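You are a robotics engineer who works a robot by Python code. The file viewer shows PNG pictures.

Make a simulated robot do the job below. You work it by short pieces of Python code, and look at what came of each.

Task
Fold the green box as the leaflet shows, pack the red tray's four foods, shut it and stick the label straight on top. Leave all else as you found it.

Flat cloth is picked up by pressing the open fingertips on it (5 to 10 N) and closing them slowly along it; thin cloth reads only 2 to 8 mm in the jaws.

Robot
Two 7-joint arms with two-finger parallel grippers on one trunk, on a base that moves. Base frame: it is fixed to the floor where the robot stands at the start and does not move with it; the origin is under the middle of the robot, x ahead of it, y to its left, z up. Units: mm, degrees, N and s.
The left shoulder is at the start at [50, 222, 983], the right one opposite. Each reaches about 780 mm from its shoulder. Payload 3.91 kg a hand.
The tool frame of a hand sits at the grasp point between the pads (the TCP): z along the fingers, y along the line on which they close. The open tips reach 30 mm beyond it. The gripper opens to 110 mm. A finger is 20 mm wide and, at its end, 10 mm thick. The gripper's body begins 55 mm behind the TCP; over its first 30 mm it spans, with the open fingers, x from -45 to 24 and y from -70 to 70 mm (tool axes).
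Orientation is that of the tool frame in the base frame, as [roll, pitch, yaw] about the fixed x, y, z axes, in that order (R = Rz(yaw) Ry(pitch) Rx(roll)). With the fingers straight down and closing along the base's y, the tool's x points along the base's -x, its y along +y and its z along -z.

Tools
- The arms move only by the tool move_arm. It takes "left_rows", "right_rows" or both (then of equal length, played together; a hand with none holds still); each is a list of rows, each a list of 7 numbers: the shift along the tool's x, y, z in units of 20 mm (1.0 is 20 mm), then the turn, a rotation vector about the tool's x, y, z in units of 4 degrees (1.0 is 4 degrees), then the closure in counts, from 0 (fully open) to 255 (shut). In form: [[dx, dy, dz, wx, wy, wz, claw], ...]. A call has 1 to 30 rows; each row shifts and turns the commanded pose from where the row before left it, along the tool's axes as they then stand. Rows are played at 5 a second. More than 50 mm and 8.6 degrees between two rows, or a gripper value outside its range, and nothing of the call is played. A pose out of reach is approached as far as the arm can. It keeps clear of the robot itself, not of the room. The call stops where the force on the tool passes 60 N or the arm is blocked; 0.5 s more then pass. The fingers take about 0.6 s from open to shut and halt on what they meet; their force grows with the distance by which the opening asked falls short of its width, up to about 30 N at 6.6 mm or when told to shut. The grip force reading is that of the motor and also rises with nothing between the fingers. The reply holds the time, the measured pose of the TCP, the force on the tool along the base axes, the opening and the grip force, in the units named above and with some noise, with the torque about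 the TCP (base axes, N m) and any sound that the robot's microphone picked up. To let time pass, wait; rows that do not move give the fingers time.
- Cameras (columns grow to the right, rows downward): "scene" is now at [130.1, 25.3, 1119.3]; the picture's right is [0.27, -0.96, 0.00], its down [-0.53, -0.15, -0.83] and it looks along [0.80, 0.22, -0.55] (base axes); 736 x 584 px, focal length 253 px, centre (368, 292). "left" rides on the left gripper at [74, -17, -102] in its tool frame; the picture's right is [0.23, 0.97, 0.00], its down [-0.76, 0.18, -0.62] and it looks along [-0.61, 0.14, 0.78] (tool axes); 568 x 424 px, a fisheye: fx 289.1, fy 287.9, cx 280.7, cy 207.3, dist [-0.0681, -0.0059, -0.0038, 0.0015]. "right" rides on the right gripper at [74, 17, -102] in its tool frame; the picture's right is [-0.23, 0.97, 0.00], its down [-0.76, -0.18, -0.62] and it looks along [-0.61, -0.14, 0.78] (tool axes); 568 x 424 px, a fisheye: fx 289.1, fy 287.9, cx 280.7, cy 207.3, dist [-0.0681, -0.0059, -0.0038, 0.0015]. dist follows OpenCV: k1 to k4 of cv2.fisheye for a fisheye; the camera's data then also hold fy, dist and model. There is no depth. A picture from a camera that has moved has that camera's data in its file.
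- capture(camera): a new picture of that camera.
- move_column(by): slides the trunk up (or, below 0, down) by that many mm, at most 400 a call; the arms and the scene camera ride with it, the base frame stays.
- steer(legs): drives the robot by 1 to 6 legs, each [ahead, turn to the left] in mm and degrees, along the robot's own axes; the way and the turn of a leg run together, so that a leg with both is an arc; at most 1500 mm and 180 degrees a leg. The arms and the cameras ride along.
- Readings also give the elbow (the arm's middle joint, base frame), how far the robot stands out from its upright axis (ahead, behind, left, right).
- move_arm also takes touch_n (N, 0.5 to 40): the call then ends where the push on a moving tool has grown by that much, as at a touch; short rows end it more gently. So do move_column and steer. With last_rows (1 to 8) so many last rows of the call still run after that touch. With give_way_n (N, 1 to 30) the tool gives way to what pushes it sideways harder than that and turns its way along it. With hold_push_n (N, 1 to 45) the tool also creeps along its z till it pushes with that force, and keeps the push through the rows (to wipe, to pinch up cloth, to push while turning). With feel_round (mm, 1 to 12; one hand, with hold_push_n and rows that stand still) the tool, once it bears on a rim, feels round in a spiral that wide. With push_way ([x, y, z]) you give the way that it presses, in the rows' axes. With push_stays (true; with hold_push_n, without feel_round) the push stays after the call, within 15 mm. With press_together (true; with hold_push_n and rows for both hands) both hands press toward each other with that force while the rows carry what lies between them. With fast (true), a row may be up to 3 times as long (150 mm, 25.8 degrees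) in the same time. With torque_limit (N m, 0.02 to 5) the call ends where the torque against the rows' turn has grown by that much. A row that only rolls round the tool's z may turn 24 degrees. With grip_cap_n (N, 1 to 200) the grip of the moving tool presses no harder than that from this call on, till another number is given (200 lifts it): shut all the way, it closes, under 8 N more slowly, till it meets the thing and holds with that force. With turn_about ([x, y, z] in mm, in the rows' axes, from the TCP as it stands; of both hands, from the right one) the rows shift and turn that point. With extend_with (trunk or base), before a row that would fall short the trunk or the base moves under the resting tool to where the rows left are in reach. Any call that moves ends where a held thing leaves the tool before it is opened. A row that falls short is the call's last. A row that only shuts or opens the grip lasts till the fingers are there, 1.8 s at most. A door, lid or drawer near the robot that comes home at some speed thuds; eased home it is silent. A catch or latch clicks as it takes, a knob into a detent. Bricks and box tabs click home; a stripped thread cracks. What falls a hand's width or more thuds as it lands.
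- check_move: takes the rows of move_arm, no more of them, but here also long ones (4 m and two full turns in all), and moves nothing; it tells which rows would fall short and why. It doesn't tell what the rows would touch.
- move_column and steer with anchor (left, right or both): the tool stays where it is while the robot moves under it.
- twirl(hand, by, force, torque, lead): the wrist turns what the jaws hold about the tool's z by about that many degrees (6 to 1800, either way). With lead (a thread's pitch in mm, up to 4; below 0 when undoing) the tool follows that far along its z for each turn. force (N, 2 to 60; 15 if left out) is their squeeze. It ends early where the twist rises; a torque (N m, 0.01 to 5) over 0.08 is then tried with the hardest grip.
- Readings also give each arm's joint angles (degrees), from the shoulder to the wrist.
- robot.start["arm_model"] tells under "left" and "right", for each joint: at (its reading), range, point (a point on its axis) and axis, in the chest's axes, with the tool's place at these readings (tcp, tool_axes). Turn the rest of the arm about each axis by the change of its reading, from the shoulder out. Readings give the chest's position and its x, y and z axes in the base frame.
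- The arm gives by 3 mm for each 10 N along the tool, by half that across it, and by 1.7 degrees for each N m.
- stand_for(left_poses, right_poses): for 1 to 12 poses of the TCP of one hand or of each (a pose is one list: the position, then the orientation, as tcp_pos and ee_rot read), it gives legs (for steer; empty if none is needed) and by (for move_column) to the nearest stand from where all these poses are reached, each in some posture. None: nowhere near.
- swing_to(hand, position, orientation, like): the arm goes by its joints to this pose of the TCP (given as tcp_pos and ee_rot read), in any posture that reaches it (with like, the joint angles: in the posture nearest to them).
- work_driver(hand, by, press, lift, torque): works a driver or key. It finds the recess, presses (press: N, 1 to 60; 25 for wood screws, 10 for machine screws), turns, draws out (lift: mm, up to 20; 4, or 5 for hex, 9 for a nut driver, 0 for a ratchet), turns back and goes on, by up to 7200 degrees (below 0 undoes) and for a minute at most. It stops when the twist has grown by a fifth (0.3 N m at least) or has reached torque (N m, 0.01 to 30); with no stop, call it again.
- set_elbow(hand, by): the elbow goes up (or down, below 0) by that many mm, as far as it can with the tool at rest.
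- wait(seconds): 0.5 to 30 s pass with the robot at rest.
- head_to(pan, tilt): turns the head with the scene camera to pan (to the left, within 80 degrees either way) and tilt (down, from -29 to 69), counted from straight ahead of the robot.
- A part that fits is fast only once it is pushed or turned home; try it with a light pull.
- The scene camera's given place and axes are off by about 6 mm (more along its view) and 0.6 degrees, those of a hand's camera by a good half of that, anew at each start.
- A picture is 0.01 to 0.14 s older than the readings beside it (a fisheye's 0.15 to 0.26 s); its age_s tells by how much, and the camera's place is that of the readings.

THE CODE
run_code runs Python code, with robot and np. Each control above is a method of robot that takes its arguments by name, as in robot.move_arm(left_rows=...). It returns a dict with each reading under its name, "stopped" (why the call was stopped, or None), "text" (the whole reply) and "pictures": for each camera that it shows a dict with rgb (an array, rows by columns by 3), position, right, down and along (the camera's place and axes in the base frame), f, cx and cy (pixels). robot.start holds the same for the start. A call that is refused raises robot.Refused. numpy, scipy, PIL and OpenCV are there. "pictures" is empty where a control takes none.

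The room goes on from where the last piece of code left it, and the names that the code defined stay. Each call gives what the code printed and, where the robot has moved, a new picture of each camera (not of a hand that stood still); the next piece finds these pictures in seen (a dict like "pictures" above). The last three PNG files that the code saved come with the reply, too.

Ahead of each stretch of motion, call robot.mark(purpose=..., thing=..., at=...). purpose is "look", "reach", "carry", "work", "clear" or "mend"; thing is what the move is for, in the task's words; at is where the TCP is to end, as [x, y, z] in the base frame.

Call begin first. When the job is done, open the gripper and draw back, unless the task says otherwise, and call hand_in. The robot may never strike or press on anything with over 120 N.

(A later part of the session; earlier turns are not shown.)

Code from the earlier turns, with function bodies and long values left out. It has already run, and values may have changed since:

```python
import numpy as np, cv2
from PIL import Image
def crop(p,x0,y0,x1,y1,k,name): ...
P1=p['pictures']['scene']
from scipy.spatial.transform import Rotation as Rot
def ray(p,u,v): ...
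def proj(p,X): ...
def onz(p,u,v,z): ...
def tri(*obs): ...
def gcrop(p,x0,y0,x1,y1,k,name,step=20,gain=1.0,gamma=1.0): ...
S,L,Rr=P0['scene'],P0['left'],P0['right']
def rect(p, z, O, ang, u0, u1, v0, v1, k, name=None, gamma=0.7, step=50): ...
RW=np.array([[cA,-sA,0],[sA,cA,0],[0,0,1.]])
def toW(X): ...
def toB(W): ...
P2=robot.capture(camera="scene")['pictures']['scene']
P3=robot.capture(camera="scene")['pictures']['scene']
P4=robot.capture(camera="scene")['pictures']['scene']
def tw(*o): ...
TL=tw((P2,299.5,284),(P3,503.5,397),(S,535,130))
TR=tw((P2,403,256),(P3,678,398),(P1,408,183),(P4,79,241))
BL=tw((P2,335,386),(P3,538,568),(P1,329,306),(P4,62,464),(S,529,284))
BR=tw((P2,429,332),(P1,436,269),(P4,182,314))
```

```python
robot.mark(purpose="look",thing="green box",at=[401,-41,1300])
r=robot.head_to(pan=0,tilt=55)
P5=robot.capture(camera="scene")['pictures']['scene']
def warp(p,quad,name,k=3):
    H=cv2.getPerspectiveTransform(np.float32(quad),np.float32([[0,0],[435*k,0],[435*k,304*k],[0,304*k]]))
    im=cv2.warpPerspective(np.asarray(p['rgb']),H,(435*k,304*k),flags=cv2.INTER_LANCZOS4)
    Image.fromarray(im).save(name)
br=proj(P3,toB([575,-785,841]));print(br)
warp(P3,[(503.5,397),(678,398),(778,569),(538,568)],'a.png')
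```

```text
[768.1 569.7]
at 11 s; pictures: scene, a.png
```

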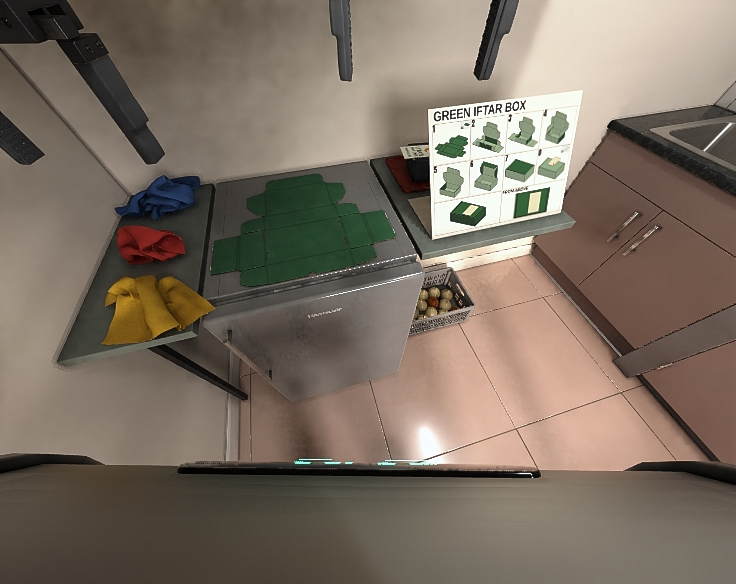

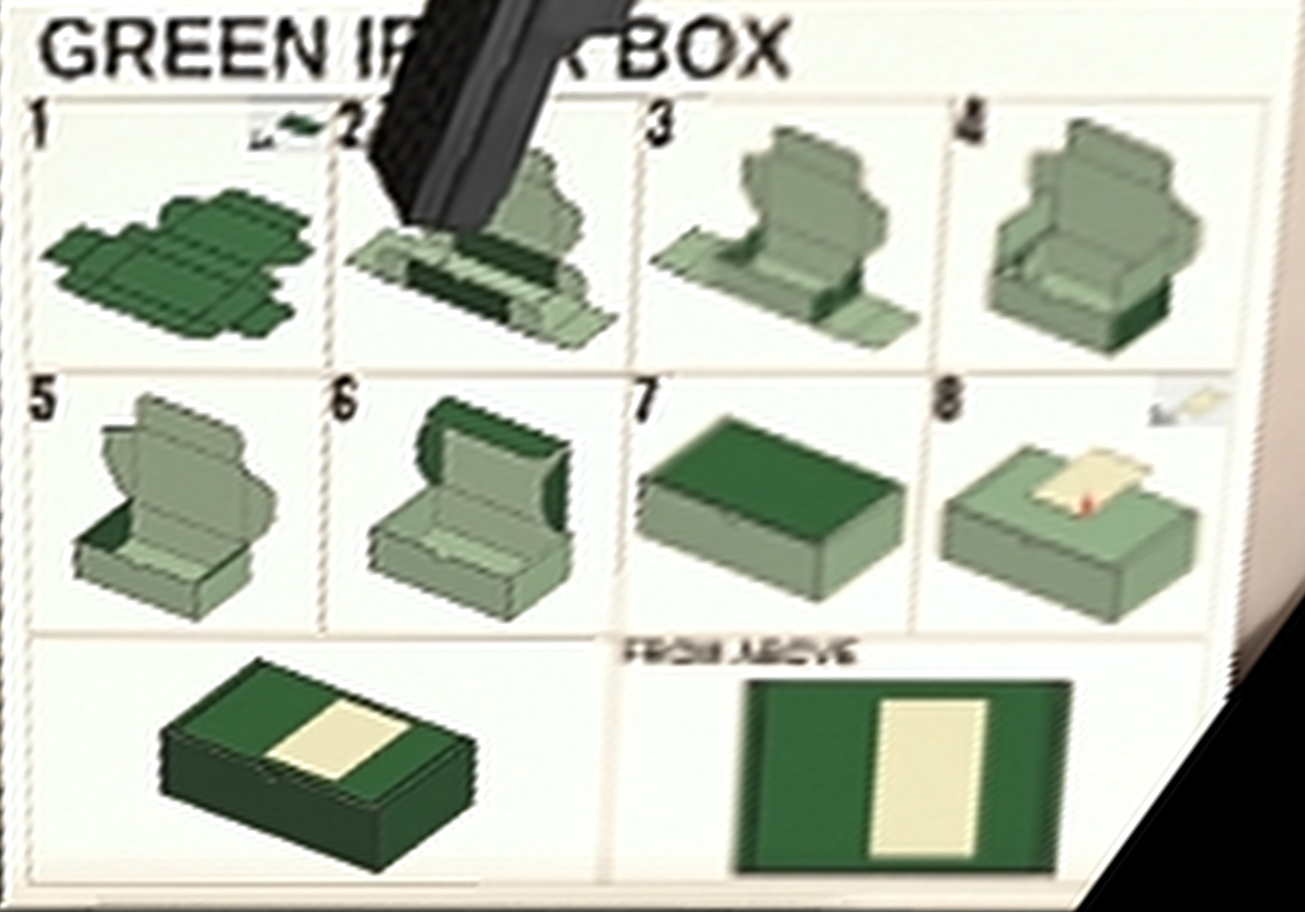

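```python
gcrop(S,0,500,420,584,3,'a.png',gamma=0.5)
for z in (50,150,300): print(onz(S,312,560,z),onz(S,353,578,z),toW(onz(S,312,560,z)))
AM=robot.start['arm_model']
def fk(h,q):
    m=AM[h];R=np.eye(3);t=np.zeros(3);pts=[]
    for i in range(7):
        ax=np.array(m['axis'][i]);ax=ax/np.linalg.norm(ax);p=np.array(m['point'][i])
        pts.append(R@p+t)
        Ri=Rot.from_rotvec(ax*np.radians(q[i]-m['at'][i])).as_matrix()
        t=t+R@(p-Ri@p);R=R@Ri
    return R@np.array(m['tcp'])+t,R@np.array(m['tool_axes']).T,np.array(pts)
for h in ('left','right'):
    print(fk(h,r[h+'_joint angles'])[0]+r['chest position'],r[h+'_tcp_pos'])
print(robot.stand_for(right_poses=[list(toB([900,-500,880]))+[180,0,195.6]]))
print(robot.stand_for(right_poses=[list(toB([800,0,880]))+[180,0,195.6]]))
print(robot.stand_for(right_poses=[list(toB([950,0,880]))+[180,0,195.6]]))
```

```text
[261.3 233.3  50. ] [260.2 105.8  50. ] [314.4 154.4  50. ]
[249.  213.8 150. ] [248.   98.2 150. ] [297.3 139.  150. ]
[230.6 184.7 300. ] [229.8  87.  300. ] [271.8 115.8 300. ]
[ 353.3  261.8 1252. ] [353.0, 263.3, 1252.5]
[ 401.5  -43.5 1300.8] [401.5, -41.0, 1300.8]
{'stopped': None, 'text': 'legs: [[0.0, -50.2], [585.8, 0.0], [0.0, 140.2]]\nby: 0.0', 'legs': [[0.0, -50.2], [585.8, 0.0], [0.0, 140.2]], 'by': 0.0, 'pictures': {}}
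{'stopped': None, 'text': 'legs: [[150.0, 0.0], [0.0, 90.0]]\nby: 0.0', 'legs': [[150.0, 0.0], [0.0, 90.0]], 'by': 0.0, 'pictures': {}}
{'stopped': None, 'text': 'legs: None\nby: None', 'legs': None, 'by': None, 'pictures': {}}
at 11 s; pictures: scene, a.png
```

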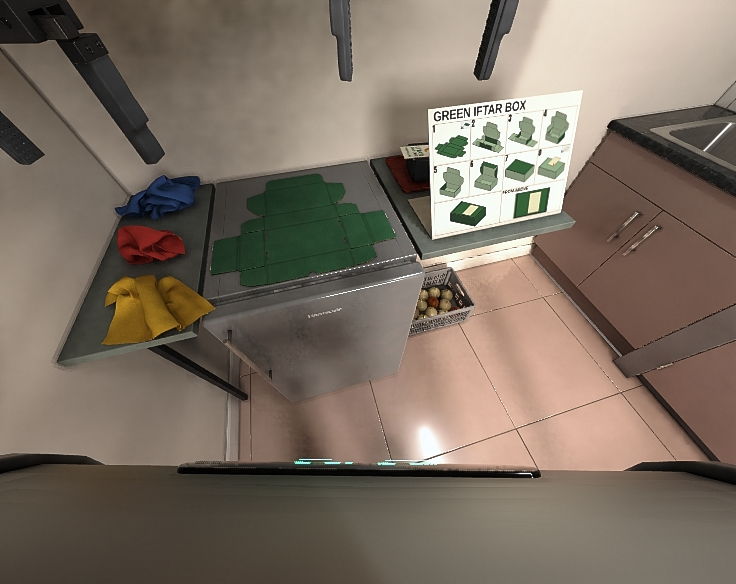

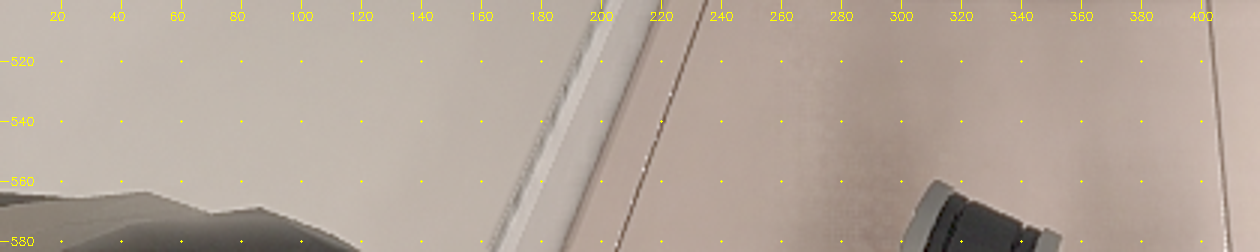

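```python
import time, pickle
ST={'r':r}
def upd(r):
    if 'left_tcp_pos' in r: ST['r']=r
    return r
def poseW(h,r=None):
    r=r or ST['r']
    return toW(r[h+'_tcp_pos']), RW.T@Rot.from_euler('xyz',r[h+'_ee_rot'],degrees=True).as_matrix()
DOWN=np.diag([-1.,1,-1])
def rx(d): return Rot.from_euler('x',d,degrees=True).as_matrix()
def ry(d): return Rot.from_euler('y',d,degrees=True).as_matrix()
def rz(d): return Rot.from_euler('z',d,degrees=True).as_matrix()
def ori(yaw=0,fwd=0,left=0):
    # fingers down, turned by yaw about the vertical, then fingers tipped ahead (fwd) and to the left (left), work axes
    return rx(left)@ry(-fwd)@rz(yaw)@DOWN
def claw(w): return float(np.clip(255*(1-w/110.),0,255))
GR={'left':110.,'right':110.}
def dense(start,wps,n=None,v=35.,w=6.5,ease=True):
    # start,(p,R,width) ; wps list of (p,R,width). returns list of poses sampled along the polyline
    P=[start]+list(wps); cost=[]
    for A,B in zip(P[:-1],P[1:]):
        d=np.linalg.norm(np.array(B[0])-A[0]); a=np.degrees(Rot.from_matrix(A[1].T@B[1]).magnitude())
        cost.append(max(d/v,a/w,abs(B[2]-A[2])/40.,1e-6))
    T=np.concatenate([[0],np.cumsum(cost)])
    if n is None: return int(np.ceil(T[-1]))+(1 if ease else 0)
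    out=[]
    for i in range(1,n+1):
        u=i/n
        if ease and n>3:
            e=min(0.2,1.5/n); vm=1/(1-e)
            u=vm*u*u/(2*e) if u<e else (1-vm*(1-u)**2/(2*e) if u>1-e else vm*(u-e/2))
        t=u*T[-1]; j=min(np.searchsorted(T,t,side='right')-1,len(cost)-1); f=(t-T[j])/cost[j]
        A,B=P[j],P[j+1]
        out.append((np.array(A[0])*(1-f)+np.array(B[0])*f, A[1]@Rot.from_rotvec(f*Rot.from_matrix(A[1].T@B[1]).as_rotvec()).as_matrix(), A[2]*(1-f)+B[2]*f))
    return out
def torows(start,poses):
    rows=[];p,R=np.array(start[0],float),start[1]
    for q,Q,wd in poses:
        rows.append([float(x) for x in list(R.T@(np.array(q)-p)/20)+list(np.degrees(Rot.from_matrix(R.T@Q).as_rotvec())/4)]+[claw(wd)])
        p,R=np.array(q,float),Q
    return rows
CMD={}
def cur(h,cmd=False):
    if cmd and h in CMD: return CMD[h]
    p,R=poseW(h); return (p,R,GR[h])
def show(r,hs=('left','right')):
    if r.get('stopped'): print('STOPPED:',r['stopped'])
    for h in hs:
        p,R=poseW(h,r)
        print(h[0].upper(),'tcp',p,'tip',p+30*R[:,2],'z',np.round(R[:,2],2).tolist(),'F',toW(r[h+'_wrist_force']),'w',r[h+'_gripper_width'],'g',r[h+'_finger_force'],'elb',np.round(toW(r[h+'_elbow'])),'q',np.round(r[h+'_joint angles']))
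    known=('time_s','left_','right_','trunk travel','robot x','stands out','chest ','head pan')
    for l in r['text'].split('\n'):
        if not l.startswith(known): print('  >',l)
def plan(L=None,R=None,v=35.,w=6.5,n=None,ease=True,cmd=False,exact=False,tail=0):
    W_={h:x for h,x in (('left',L),('right',R)) if x is not None}
    st={h:cur(h,cmd) for h in W_}
    if exact: ps=dict(W_)
    else:
        if n is None: n=max(dense(st[h],W_[h],None,v,w,ease) for h in W_)
        ps={h:dense(st[h],W_[h],n,v,w,ease) for h in W_}
    ps={h:list(x)+[x[-1]]*tail for h,x in ps.items()}
    return {h+'_rows':torows(st[h],ps[h]) for h in W_},ps
def chk(L=None,R=None,**k):
    rows,ps=plan(L,R,**k)
    n=len(next(iter(rows.values())))
    if n>30: rows,ps=plan(L,R,**{**k,'n':30})
    t=robot.check_move(**rows)['text']; print('check(%d):'%n,t); return t
def go(L=None,R=None,v=35.,w=6.5,n=None,ease=True,cmd=False,exact=False,tail=0,quiet=False,**kw):
    rows,ps=plan(L,R,v,w,n,ease,cmd,exact,tail)
    N=len(next(iter(rows.values())))
    for i in range(0,N,30):
        r=upd(robot.move_arm(**{k:x[i:i+30] for k,x in rows.items()},**kw))
        if r.get('stopped'): break
    for h in ps:
        GR[h]=ps[h][-1][2]
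        CMD[h]=ps[h][-1] if not r.get('stopped') else (*poseW(h),GR[h])
    if not quiet: show(r,tuple(ps))
    return r
def tip(p,R,w=0): return (np.array(p,float)-30*R[:,2],R,w)
def mark(purpose,thing,W): robot.mark(purpose=purpose,thing=thing,at=[round(float(x),1) for x in toB(W)])
def cap(c): return robot.capture(camera=c)['pictures'][c]
Rr0=RW.T@DOWN
Lw=[(toW([420,150,1040]),Rr0,110)]; Rw=[(toW([400,-130,1040]),Rr0,110)]
chk(Lw,Rw)
```

```text
check(9): every row is in reach
at 11 s; pictures: scene
```

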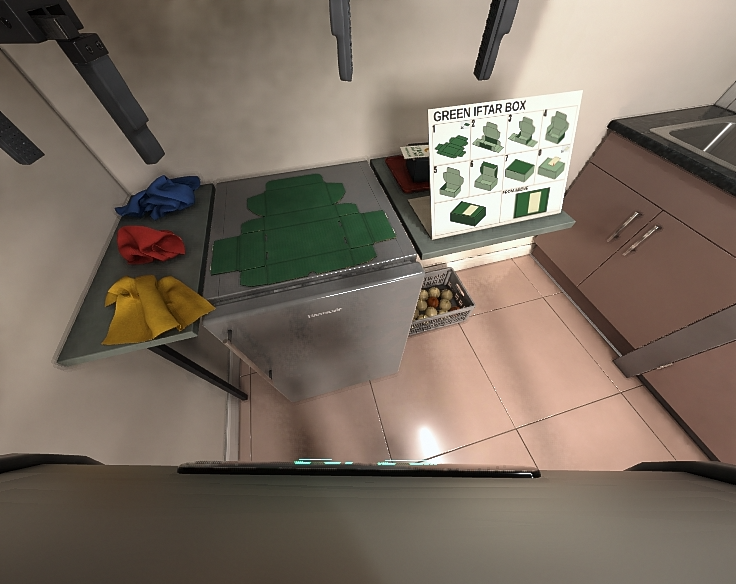

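```python
mark("reach","green box",toW([410,10,1040]))
r=go(Lw,Rw)
print(r['stands out'])
mark("reach","green box",[550,-20,1040])
r=upd(robot.steer(legs=[[95,0],[45,15.4]]))
show(r); print(r['robot x, y, heading'],toW(list(r['robot x, y, heading'][:2])+[0]),r['stands out'])
```

```text
L tcp [ 445.    32.5 1039.8] tip [ 445.1   32.6 1009.8] z [0.0, 0.0, -1.0] F [ 0.2 -0.3 -0.1] w 110.5 g 0.0 elb [ 387.  313. 1254.] q [ 95.  42. -97. 108.  92. -85.  66.]
R tcp [ 349.  -233.8 1041.5] tip [ 349.  -233.8 1011.5] z [0.0, 0.0, -1.0] F [-0.4  0.   0.3] w 110.2 g 0.1 elb [ 171. -460. 1260.] q [  97.   40. -100.  112.  -87.   83. -108.]
  > left joints allow a turn about the tool's z of: [230.0, -100.0]
  > right joints allow a turn about the tool's z of: [280.0, -60.0]
[466.0, 293.0, 467.0, 459.0]
L tcp [ 554.7  117.9 1039.6] tip [ 554.8  117.9 1009.6] z [0.0, -0.0, -1.0] F [-0.8  0.2 -0.9] w 110.5 g 0.0 elb [ 424.  373. 1254.] q [ 95.  42. -97. 108.  92. -85.  66.]
R tcp [ 535.  -164.6 1039.8] tip [ 535.  -164.6 1009.8] z [0.0, 0.0, -1.0] F [-0.4  0.3 -0.3] w 110.2 g 0.0 elb [ 426. -431. 1258.] q [  97.   40.  -99.  112.  -86.   84. -108.]
[137.0, 4.5, 15.4] [133.2 -32.5   0. ] [465.0, 293.0, 467.0, 459.0]
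at 15 s; pictures: scene, right, left
```

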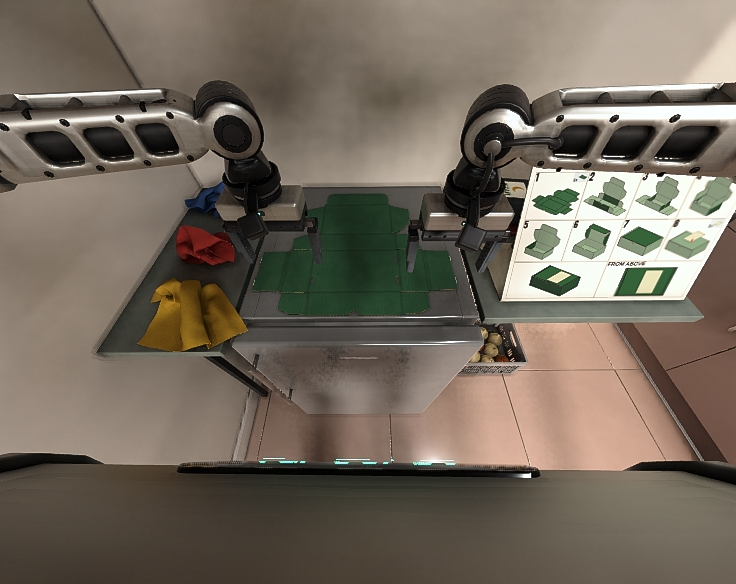

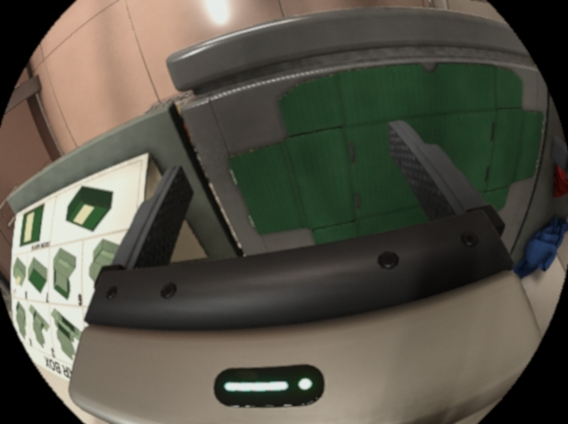

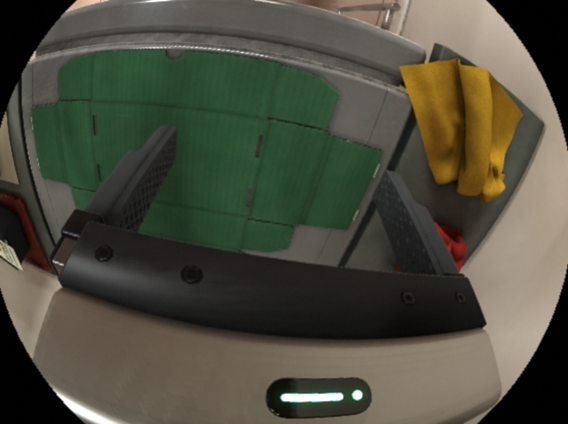

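```python
def avg(c,n=4):
    ps=[cap(c) for i in range(n)]
    p=dict(ps[-1]); p['rgb']=np.mean([np.asarray(q['rgb'],float) for q in ps],0).round().astype(np.uint8)
    for k in ('position','right','down','along'): p[k]=np.mean([q[k] for q in ps],0)
    return p
L6,R6,S6=avg('left'),avg('right'),avg('scene')
rect(L6,853,(0,0),15.6,490,820,-280,280,2.4,'a.png',gamma=0.6)
rect(R6,853,(0,0),15.6,490,820,-280,280,2.4,'b.png',gamma=0.6)
rect(S6,853,(0,0),15.6,490,1020,-280,280,2.0,'c.png',gamma=0.6);
```

```text
at 15 s; pictures: a.png, b.png, c.png
```

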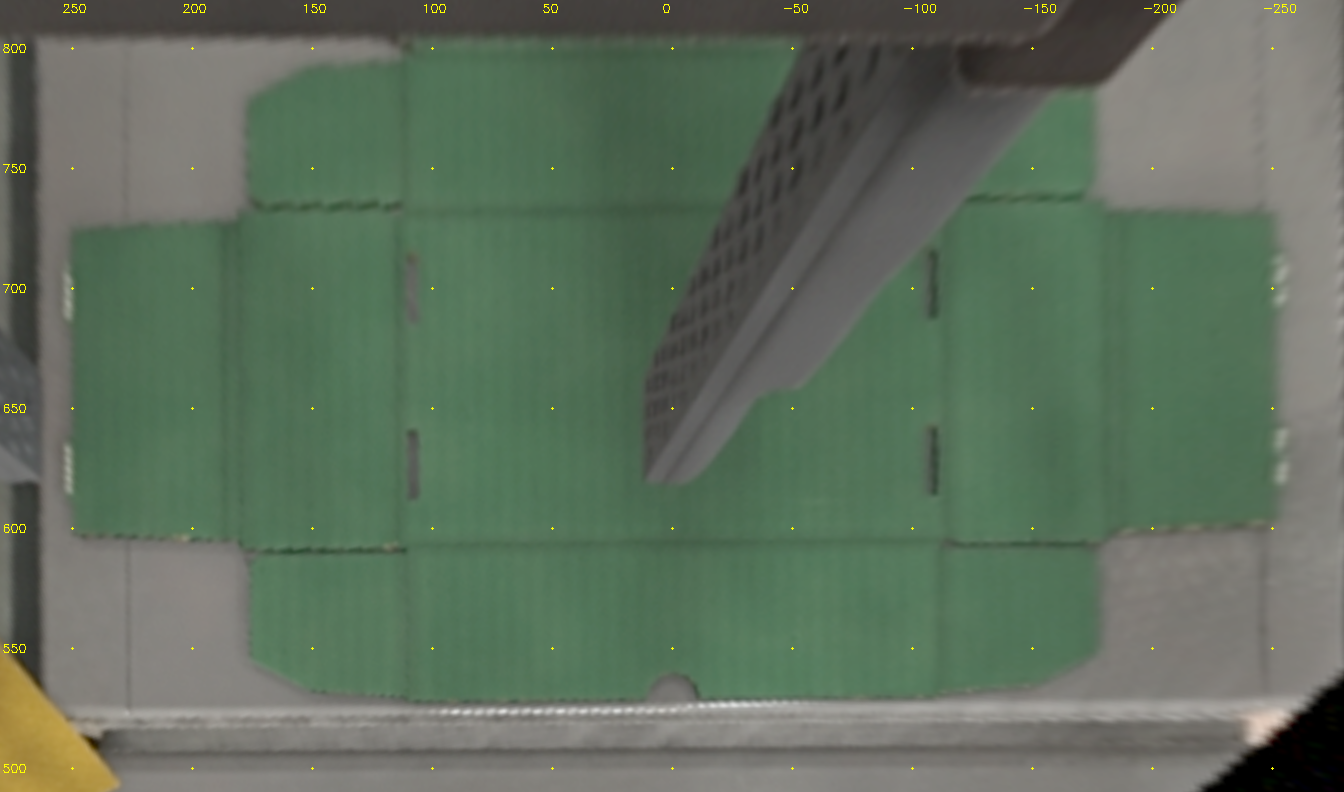

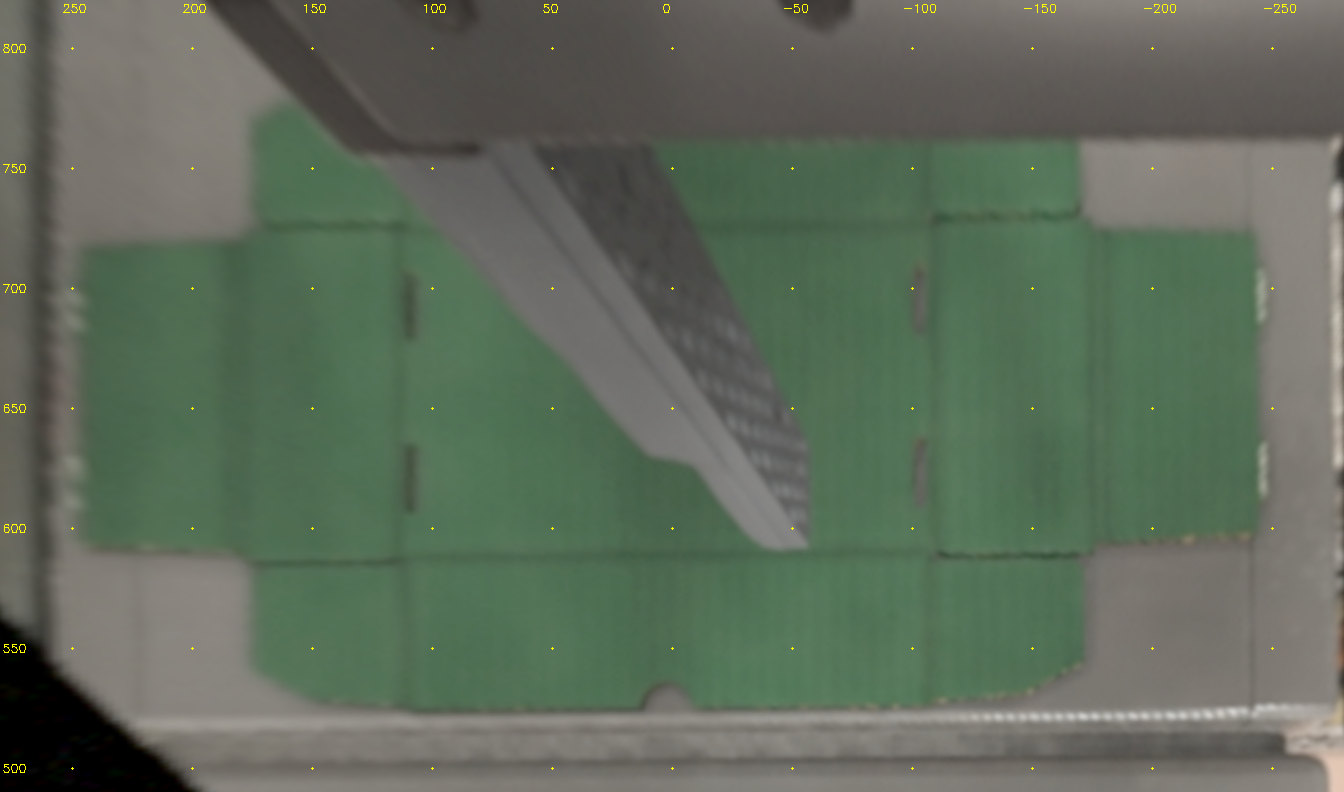

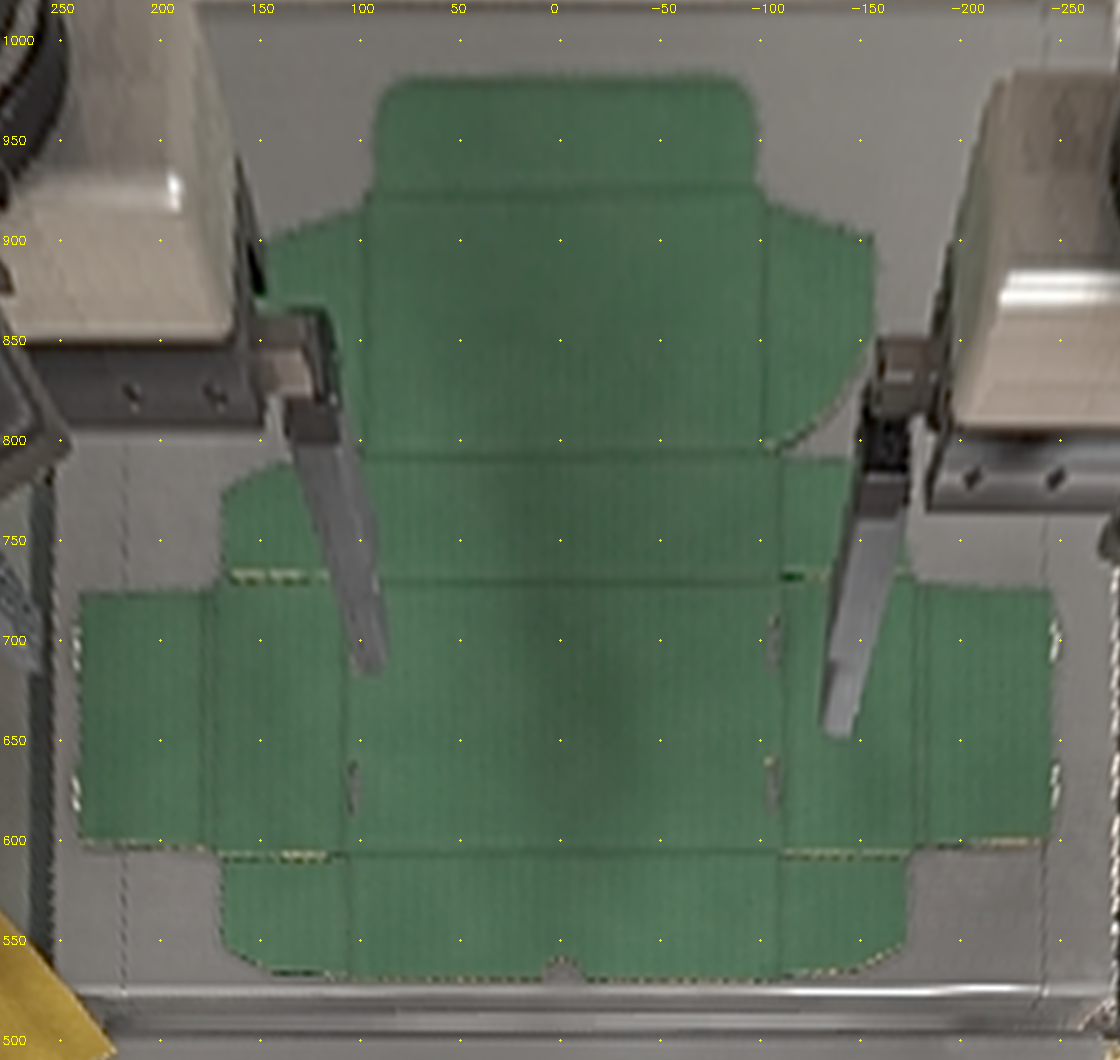

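```python
def overlay(p,pts,box,k,name,gamma=0.6,lines=()):
    x0,y0,x1,y1=box
    rgb=np.clip(255*(np.asarray(p['rgb']).astype(np.float32)/255)**gamma,0,255).astype(np.uint8)
    im=np.array(Image.fromarray(rgb).crop(box).resize((int((x1-x0)*k),int((y1-y0)*k)),Image.BICUBIC))
    f=lambda uv:(int(round((uv[0]-x0+.5)*k)),int(round((uv[1]-y0+.5)*k)))
    for X in pts: cv2.circle(im,f(proj(p,toB(X))),3,(255,0,0),1)
    for ln in lines:
        col=(255,255,0)
        for A,B in zip(ln[:-1],ln[1:]):
            q=[f(proj(p,toB(np.array(A)*(1-t)+np.array(B)*t))) for t in np.linspace(0,1,8)]
            for a_,b_ in zip(q[:-1],q[1:]): cv2.line(im,a_,b_,col,1,cv2.LINE_AA)
    if name: Image.fromarray(im).save(name)
    return im
def fing(h,r=None,wd=None):
    r=r or ST['r'];p,R=poseW(h,r);wd=(r[h+'_gripper_width'] if wd is None else wd)/2
    return [p+R@np.array([x,s*y,30]) for s in(1,-1) for x in(10,-10) for y in(wd,wd+10)]
ims=[overlay(L6,fing('left'),(140,105,200,165),10,None),overlay(L6,fing('left'),(360,150,420,210),10,None)]
ims2=[overlay(R6,fing('right'),(145,150,205,210),10,None),overlay(R6,fing('right'),(370,105,430,165),10,None)]
Image.fromarray(np.vstack([np.hstack(ims),np.hstack(ims2)])).save('a.png')
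overlay(S6,fing('left')+fing('right'),(230,190,510,290),4.5,'b.png');
```

```text
at 15 s; pictures: a.png, b.png
```

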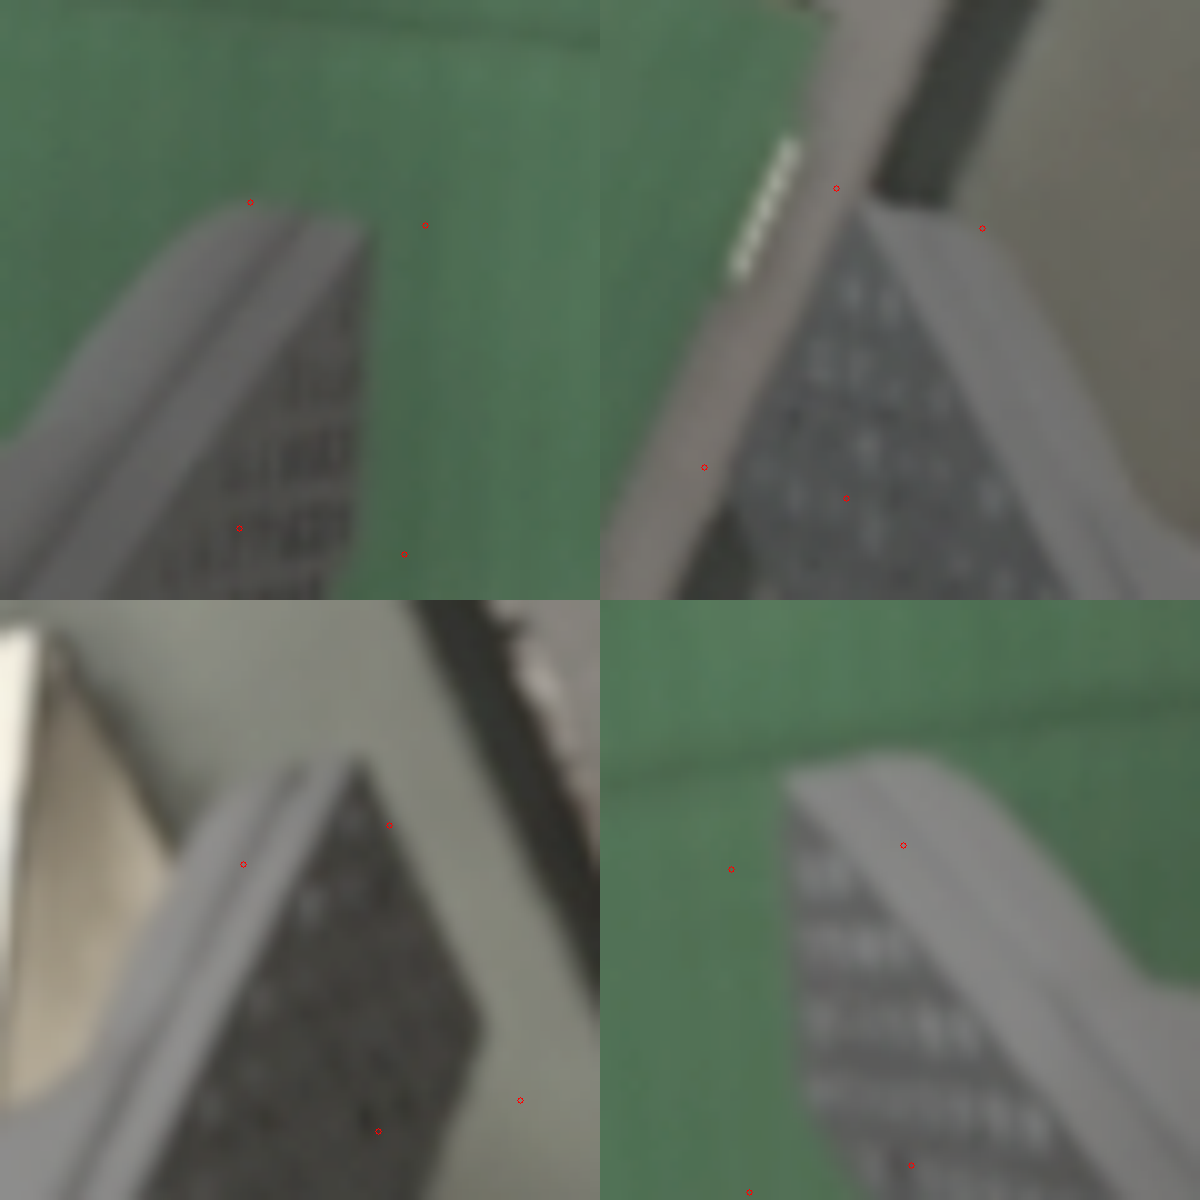

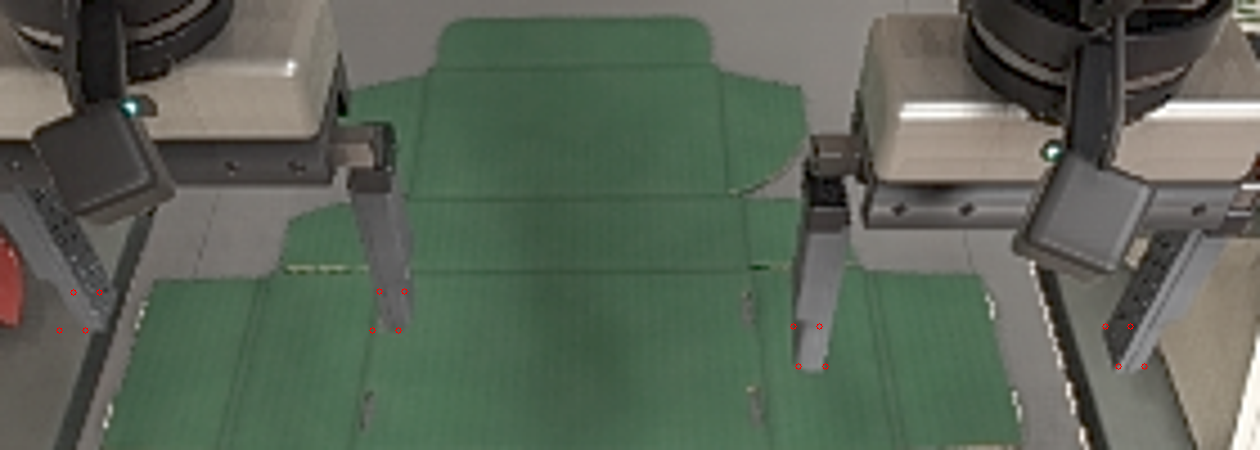

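```python
from scipy.optimize import least_squares
def patch(p,a,b,z,half,k=2):
    g=np.arange(-half,half+1e-6,1/k)
    X=toB(np.stack(np.broadcast_arrays(a+g[:,None],b+g[None,:],z),-1))
    uv=proj(p,X).astype(np.float32)
    rgb=np.asarray(p['rgb']).astype(np.float32)
    im=cv2.remap(rgb,uv[...,0],uv[...,1],cv2.INTER_CUBIC)
    return cv2.GaussianBlur(((im[...,1]-0.5*(im[...,0]+im[...,2]))/(im.sum(-1)+20)).astype(np.float32),(0,0),1.5)
views=dict(S=('scene',S),P1=('scene',P1),P2=('scene',P2),P3=('scene',P3),P5=('scene',P5),S6=('scene',S6),L0=('left',L),R0=('right',Rr),L6=('left',L6),R6=('right',R6))
LM=[(596,250,L6),(725,250,L6),(543,176,L6),(533,0,L6),(547,-178,L6),(603,-252,L6),(731,-252,L6),(626,108,L6),(700,108,L6),(628,-108,L6),(701,-108,L6),(592,178,L6),(730,178,L6),(596,-180,L6),(736,-179,L6),(779,176,L6),(975,85,S6),(975,-90,S6),(902,-155,S6),(925,-100,S6),(922,95,S6)]
OBS=[]
for i,(a,b,ref) in enumerate(LM):
    T=patch(ref,a,b,853,17); out=[]
    for n,(c,p) in views.items():
        uv=proj(p,toB([a,b,853])); H,Wd=p['rgb'].shape[:2]
        if not(5<uv[0]<Wd-5 and 5<uv[1]<H-5): continue
        I=patch(p,a,b,853,34); m=cv2.matchTemplate(I,T,cv2.TM_CCOEFF_NORMED); _,mx,_,loc=cv2.minMaxLoc(m)
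        da,db=loc[1]/2-17,loc[0]/2-17
        if mx>(0.88 if i not in(7,8,9,10) else 0.75) and max(abs(da),abs(db))<16:
            OBS.append((i,n,proj(p,toB([a+da,b+db,853])))); out.append('%s(%.0f,%.0f)'%(n,da,db))
    print(i,a,b,' '.join(out))
CAL={c:np.zeros(6) for c in('scene','left','right')}
def fix(p,c,cal=None):
    x=(cal or CAL)[c]; M=np.array([p['right'],p['down'],p['along']],float).T
    q=dict(p); q['position']=np.array(p['position'])+M@x[:3]; M2=M@Rot.from_rotvec(np.radians(x[3:])).as_matrix()
    q['right'],q['down'],q['along']=M2.T; return q
r6=ST['r']
FO=[('left',1,-1,(176.7,127.1)),('left',-1,-1,(175,159.5)),('left',1,1,(385.7,169.8)),('left',-1,1,(373.3,196.5)),('right',1,-1,(180.3,165.3)),('right',-1,-1,(193,192)),('right',1,1,(387.8,121.7)),('right',-1,1,(390,154))]
def res(x):
    cal={'scene':x[:6],'left':x[6:12],'right':x[12:18]}; z=x[18]; hw=x[19]; XY=x[20:].reshape(-1,2)
    V={n:fix(p,c,cal) for n,(c,p) in views.items()}; e=[]
    for i,n,uv in OBS: e+=list((proj(V[n],toB([*XY[i],z]))-uv)/0.6)
    for h,sx,sy,uv in FO:
        p,R=poseW(h,r6); e+=list((proj(V['L6' if h=='left' else 'R6'],toB(p+R@[10*sx,sy*hw,30]))-uv)/1.2)
    e+=list(x[:3]/[4,4,7])+list(x[3:6]/0.5)+list(x[6:9]/2.5)+list(x[9:12]/0.3)+list(x[12:15]/2.5)+list(x[15:18]/0.3)+[(hw-56)/1.5]
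    return np.array(e)
x0=np.concatenate([np.zeros(18),[853,56],np.array([l[:2] for l in LM],float).ravel()])
sol=least_squares(res,x0,loss='soft_l1'); x=sol.x
print(np.round(x[:18].reshape(3,6),2).tolist(),x[18:20],np.median(abs(res(x))))
CAL={'scene':x[:6],'left':x[6:12],'right':x[12:18]}
rect(fix(L6,'left'),x[18],(0,0),15.6,490,820,-280,280,2.4,'a.png',gamma=0.6)
rect(fix(R6,'right'),x[18],(0,0),15.6,490,820,-280,280,2.4,'b.png',gamma=0.6)
rect(fix(S6,'scene'),x[18],(0,0),15.6,490,1020,-280,280,2.0,'c.png',gamma=0.6);
```

```text
0 596 250 S(-3,-10) P3(14,0) P5(-5,-13) S6(2,-10) L0(0,1) R0(-7,-0) L6(0,0) R6(-5,-4)
1 725 250 P2(7,-14) P3(14,-0) P5(-8,-14) S6(-2,-10) R0(-10,-2) L6(0,0) R6(-8,-4)
2 543 176 S(-2,-7) P2(8,-12) P5(-3,-10) S6(2,-6) L0(0,0) R0(-6,1) L6(0,0) R6(-4,-2)
3 533 0 S(-2,0) P1(2,-8) P2(6,-8) P5(-2,-4) S6(2,-1) L0(2,0) L6(0,0) R6(-4,2)
4 547 -178 S(-2,6) P1(-0,-2) P2(5,-4) P5(-3,2) S6(0,4) R0(-5,7) L6(0,0) R6(-4,6)
5 603 -252 S(-4,9) P1(-4,0) P2(2,-2) P3(6,7) P5(-6,4) S6(-1,6) L6(0,0) R6(-5,7)
6 731 -252 S(-9,8) P1(-6,-2) P2(-1,-3) P3(4,6) P5(-10,3) S6(-6,5) L6(0,0) R6(-8,8)
7 626 108 S(-5,-5) P1(-1,-14) P2(6,-11) P3(11,0) P5(-6,-8) S6(-2,-6) R0(-8,1) L6(0,0) R6(-6,0)
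8 700 108 S(-12,-6) P1(-4,-14) P2(4,-12) P3(9,0) P5(-6,-9) L6(0,0) R6(-8,-1)
9 628 -108 S(-6,3) P1(-2,-6) P2(2,-6) P3(7,4) P5(-6,-1) S6(-1,2) R0(-13,6) L6(0,0) R6(-6,4)
10 701 -108 P3(-14,-9) L6(0,0)
11 592 178 P2(6,-11) P3(12,2) P5(-4,-10) S6(2,-6) L0(0,0) R0(-6,2) L6(0,0) R6(-5,-2)
12 730 178 S(-6,-9) P2(6,-13) P3(13,0) P5(-8,-12) S6(-3,-7) R0(-10,-0) L6(0,0) R6(-8,-2)
13 596 -180 S(-8,6) P1(-4,-4) P2(2,-4) P3(7,4) P5(-6,1) S6(-2,4) R0(-6,6) L6(0,0) R6(-5,6)
14 736 -179 S(-10,4) P1(-7,-6) P2(0,-6) P3(6,4) P5(-10,0) L6(0,0) R6(-8,6)
15 779 176 S(-8,-9) P2(4,-14) P3(12,-0) P5(-10,-12) S6(-4,-8) R0(-10,-0) L6(0,0) R6(-10,-2)
16 975 85 S(-6,-1) P1(-0,-10) P2(10,-7) P5(-8,-4) S6(0,0)
17 975 -90 S(-6,1) P1(-2,-8) P2(8,-8) P5(-7,-2) S6(0,0)
18 902 -155 S(-4,2) P2(6,-8) P3(14,1) P5(-6,-2) S6(0,0)
19 925 -100 S(-7,1) P1(-1,-8) P2(7,-10) P3(15,2) P5(-8,-3) S6(0,0)
20 922 95 S(-5,-0) P1(-0,-9) P2(10,-8) P5(-7,-3) S6(0,0)
[[3.97, -0.42, -11.27, 0.03, -0.67, -0.23], [-0.35, -0.87, 2.63, -0.15, 0.26, 0.1], [-1.25, 3.95, 2.27, -0.15, 0.2, 0.13]] [851.7  56.9] 0.22701045139767712
at 15 s; pictures: a.png, b.png, c.png
```

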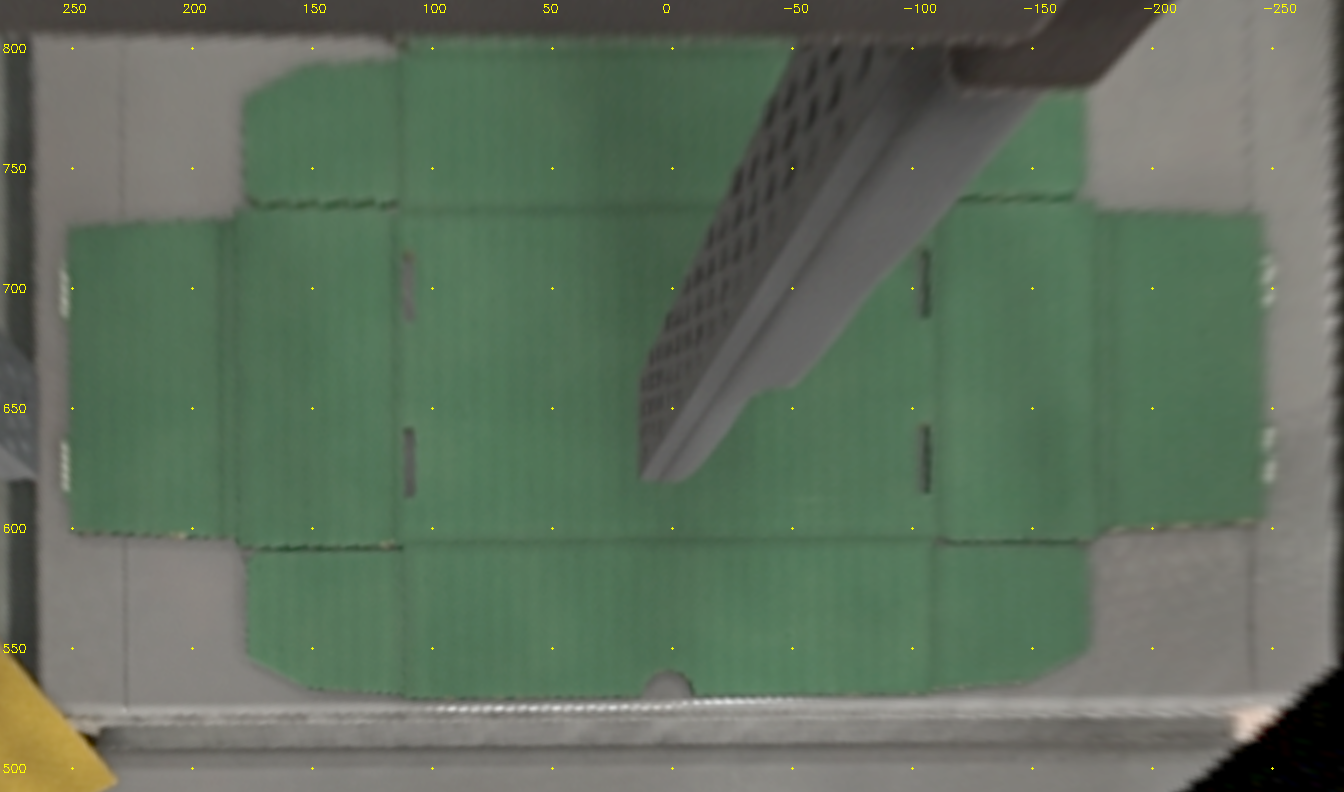

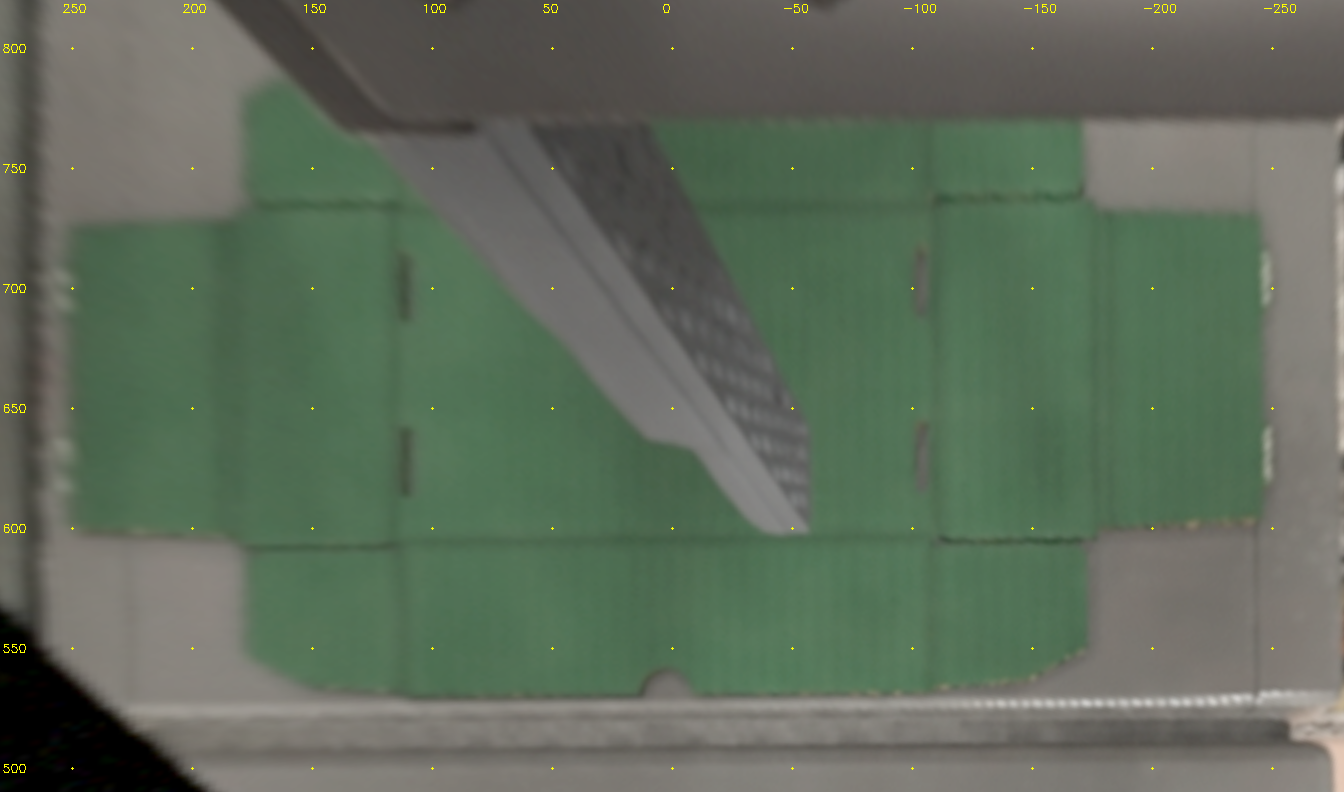

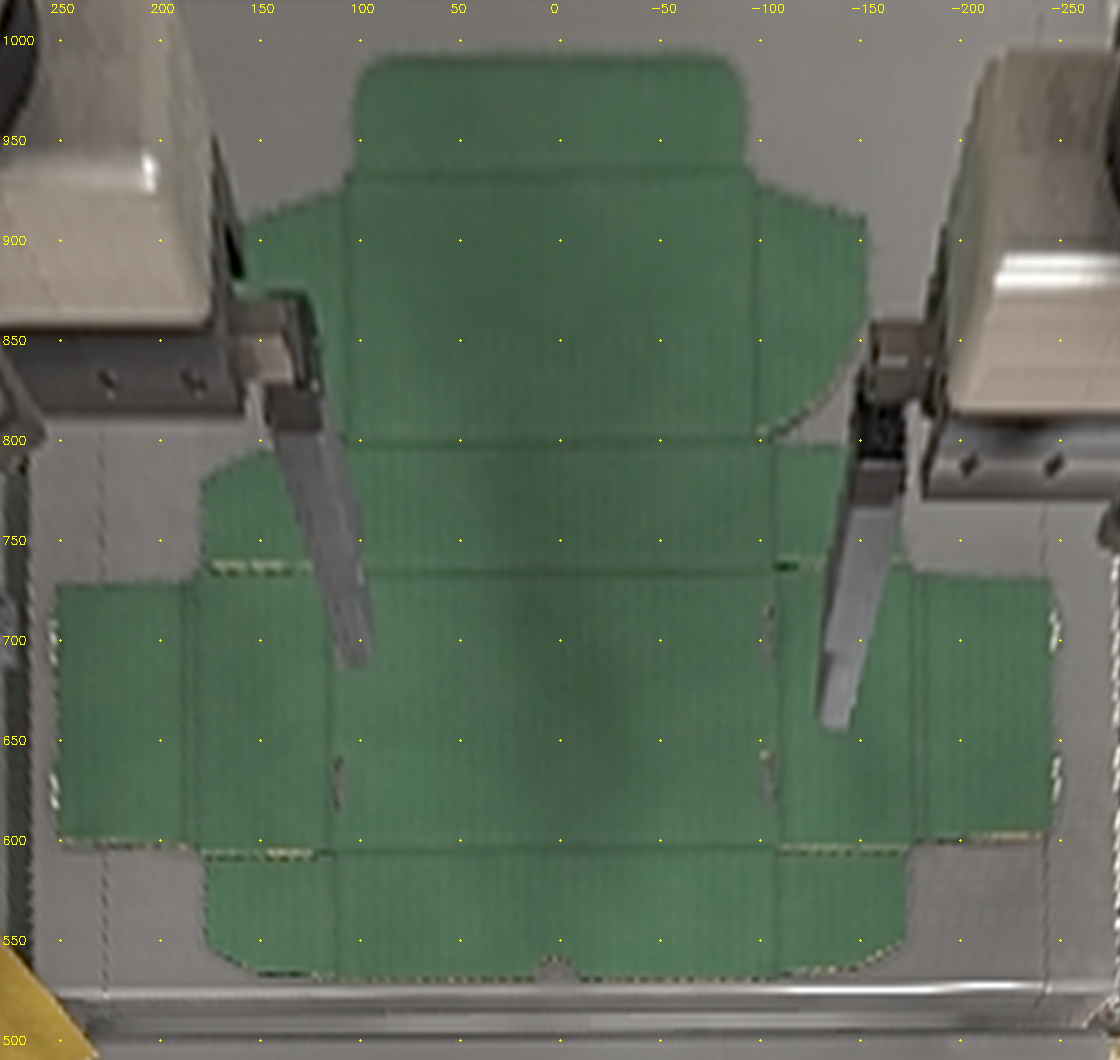

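```python
def cam(c,n=1): return fix(avg(c,n) if n>1 else cap(c),c)
def pad(P,R,w,sy,x=0):
    # pose that puts the tip ridge of the pad on side sy at P
    return (np.array(P,float)-R@np.array([x,sy*(w/2+1.3),30]),R,w)
RLf=ori(yaw=-90,fwd=2.5)
Lw=[pad([525,85,900],RLf,70,-1),pad([525,85,864],RLf,70,-1)]
Rw=[tip([690,-90,900],DOWN,110),tip([690,-90,864],DOWN,110)]
chk(Lw,Rw)
chk(Lw+[pad([565,85,910],RLf,70,-1),pad([630,85,882],RLf,70,-1)],Rw+[Rw[-1]]*2)
chk(Lw+[pad([565,85,910],RLf,70,-1),pad([630,85,882],RLf,70,-1)],Rw+[tip([690,-90,850],DOWN,110)])
```

```text
check(16): every row is in reach
check(20): every row is in reach
check(20): every row is in reach
at 15 s; pictures: scene
```

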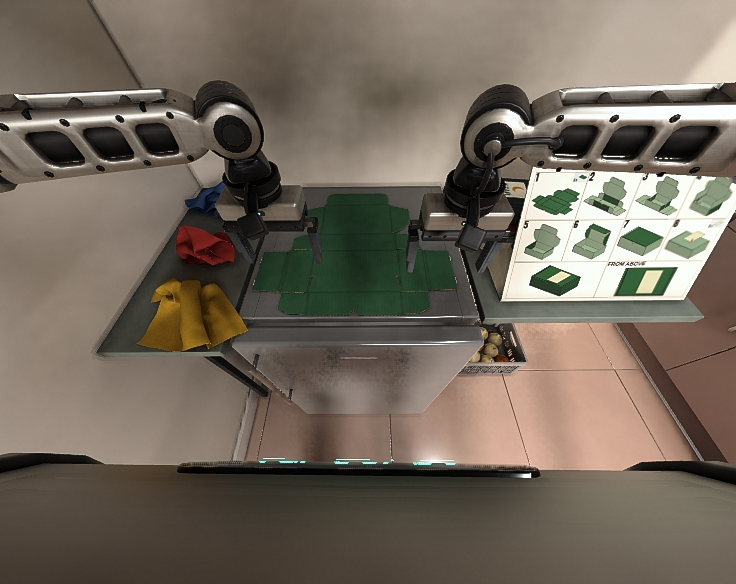

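```python
mark("reach","green box",[690,-90,882])
go(Lw,Rw)
r=go(R=[tip([690,-90,844],DOWN,110)],v=4,ease=False,touch_n=6)
r=upd(robot.wait(seconds=0.5)); show(r)
```

```text
L tcp [561.4  84.  897. ] tip [562.6  84.1 867. ] z [0.04, 0.0, -1.0] F [0.6 0.4 0.4] w 70.3 g 0.1 elb [ 444.  331. 1188.] q [  81.   32. -107.   99.   76.  -69.  -19.]
R tcp [690.  -90.2 894.1] tip [690.  -90.1 864.1] z [0.0, 0.0, -1.0] F [-0.8 -0.1 -0.6] w 110.2 g 0.1 elb [ 477. -263. 1166.] q [  78.    5. -101.   48.  -90.   73. -137.]
  > left joints allow a turn about the tool's z of: [150.0, -230.0]
  > right joints allow a turn about the tool's z of: [310.0, -30.0]
STOPPED: stopped in row 6 (right hand): the force on the tool changed by as much as was asked; the commanded pose now lies on the row's line, as far along as the tool got
R tcp [689.8 -90.2 881.8] tip [689.9 -90.2 851.8] z [0.0, 0.0, -1.0] F [-0.5 -0.4  0.6] w 110.2 g 0.0 elb [ 477. -260. 1163.] q [  77.    5. -102.   46.  -91.   72. -138.]
  > right joints allow a turn about the tool's z of: [310.0, -30.0]
  > stopped in row 6 (right hand): the force on the tool changed by as much as was asked; the commanded pose now lies on the row's line, as far along as the tool got
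L tcp [559.7  83.6 896.1] tip [560.9  83.7 866.1] z [0.04, 0.0, -1.0] F [ 0.2  0.5 -0.7] w 70.3 g 0.1 elb [ 444.  331. 1188.] q [  81.   32. -107.  100.   76.  -70.  -18.]
R tcp [689.8 -90.2 881.8] tip [689.9 -90.2 851.8] z [0.0, 0.0, -1.0] F [-0.4  0.3  1. ] w 110.2 g 0.1 elb [ 473. -259. 1163.] q [  77.    5. -102.   46.  -91.   72. -138.]
at 21 s; pictures: scene, right, left
```

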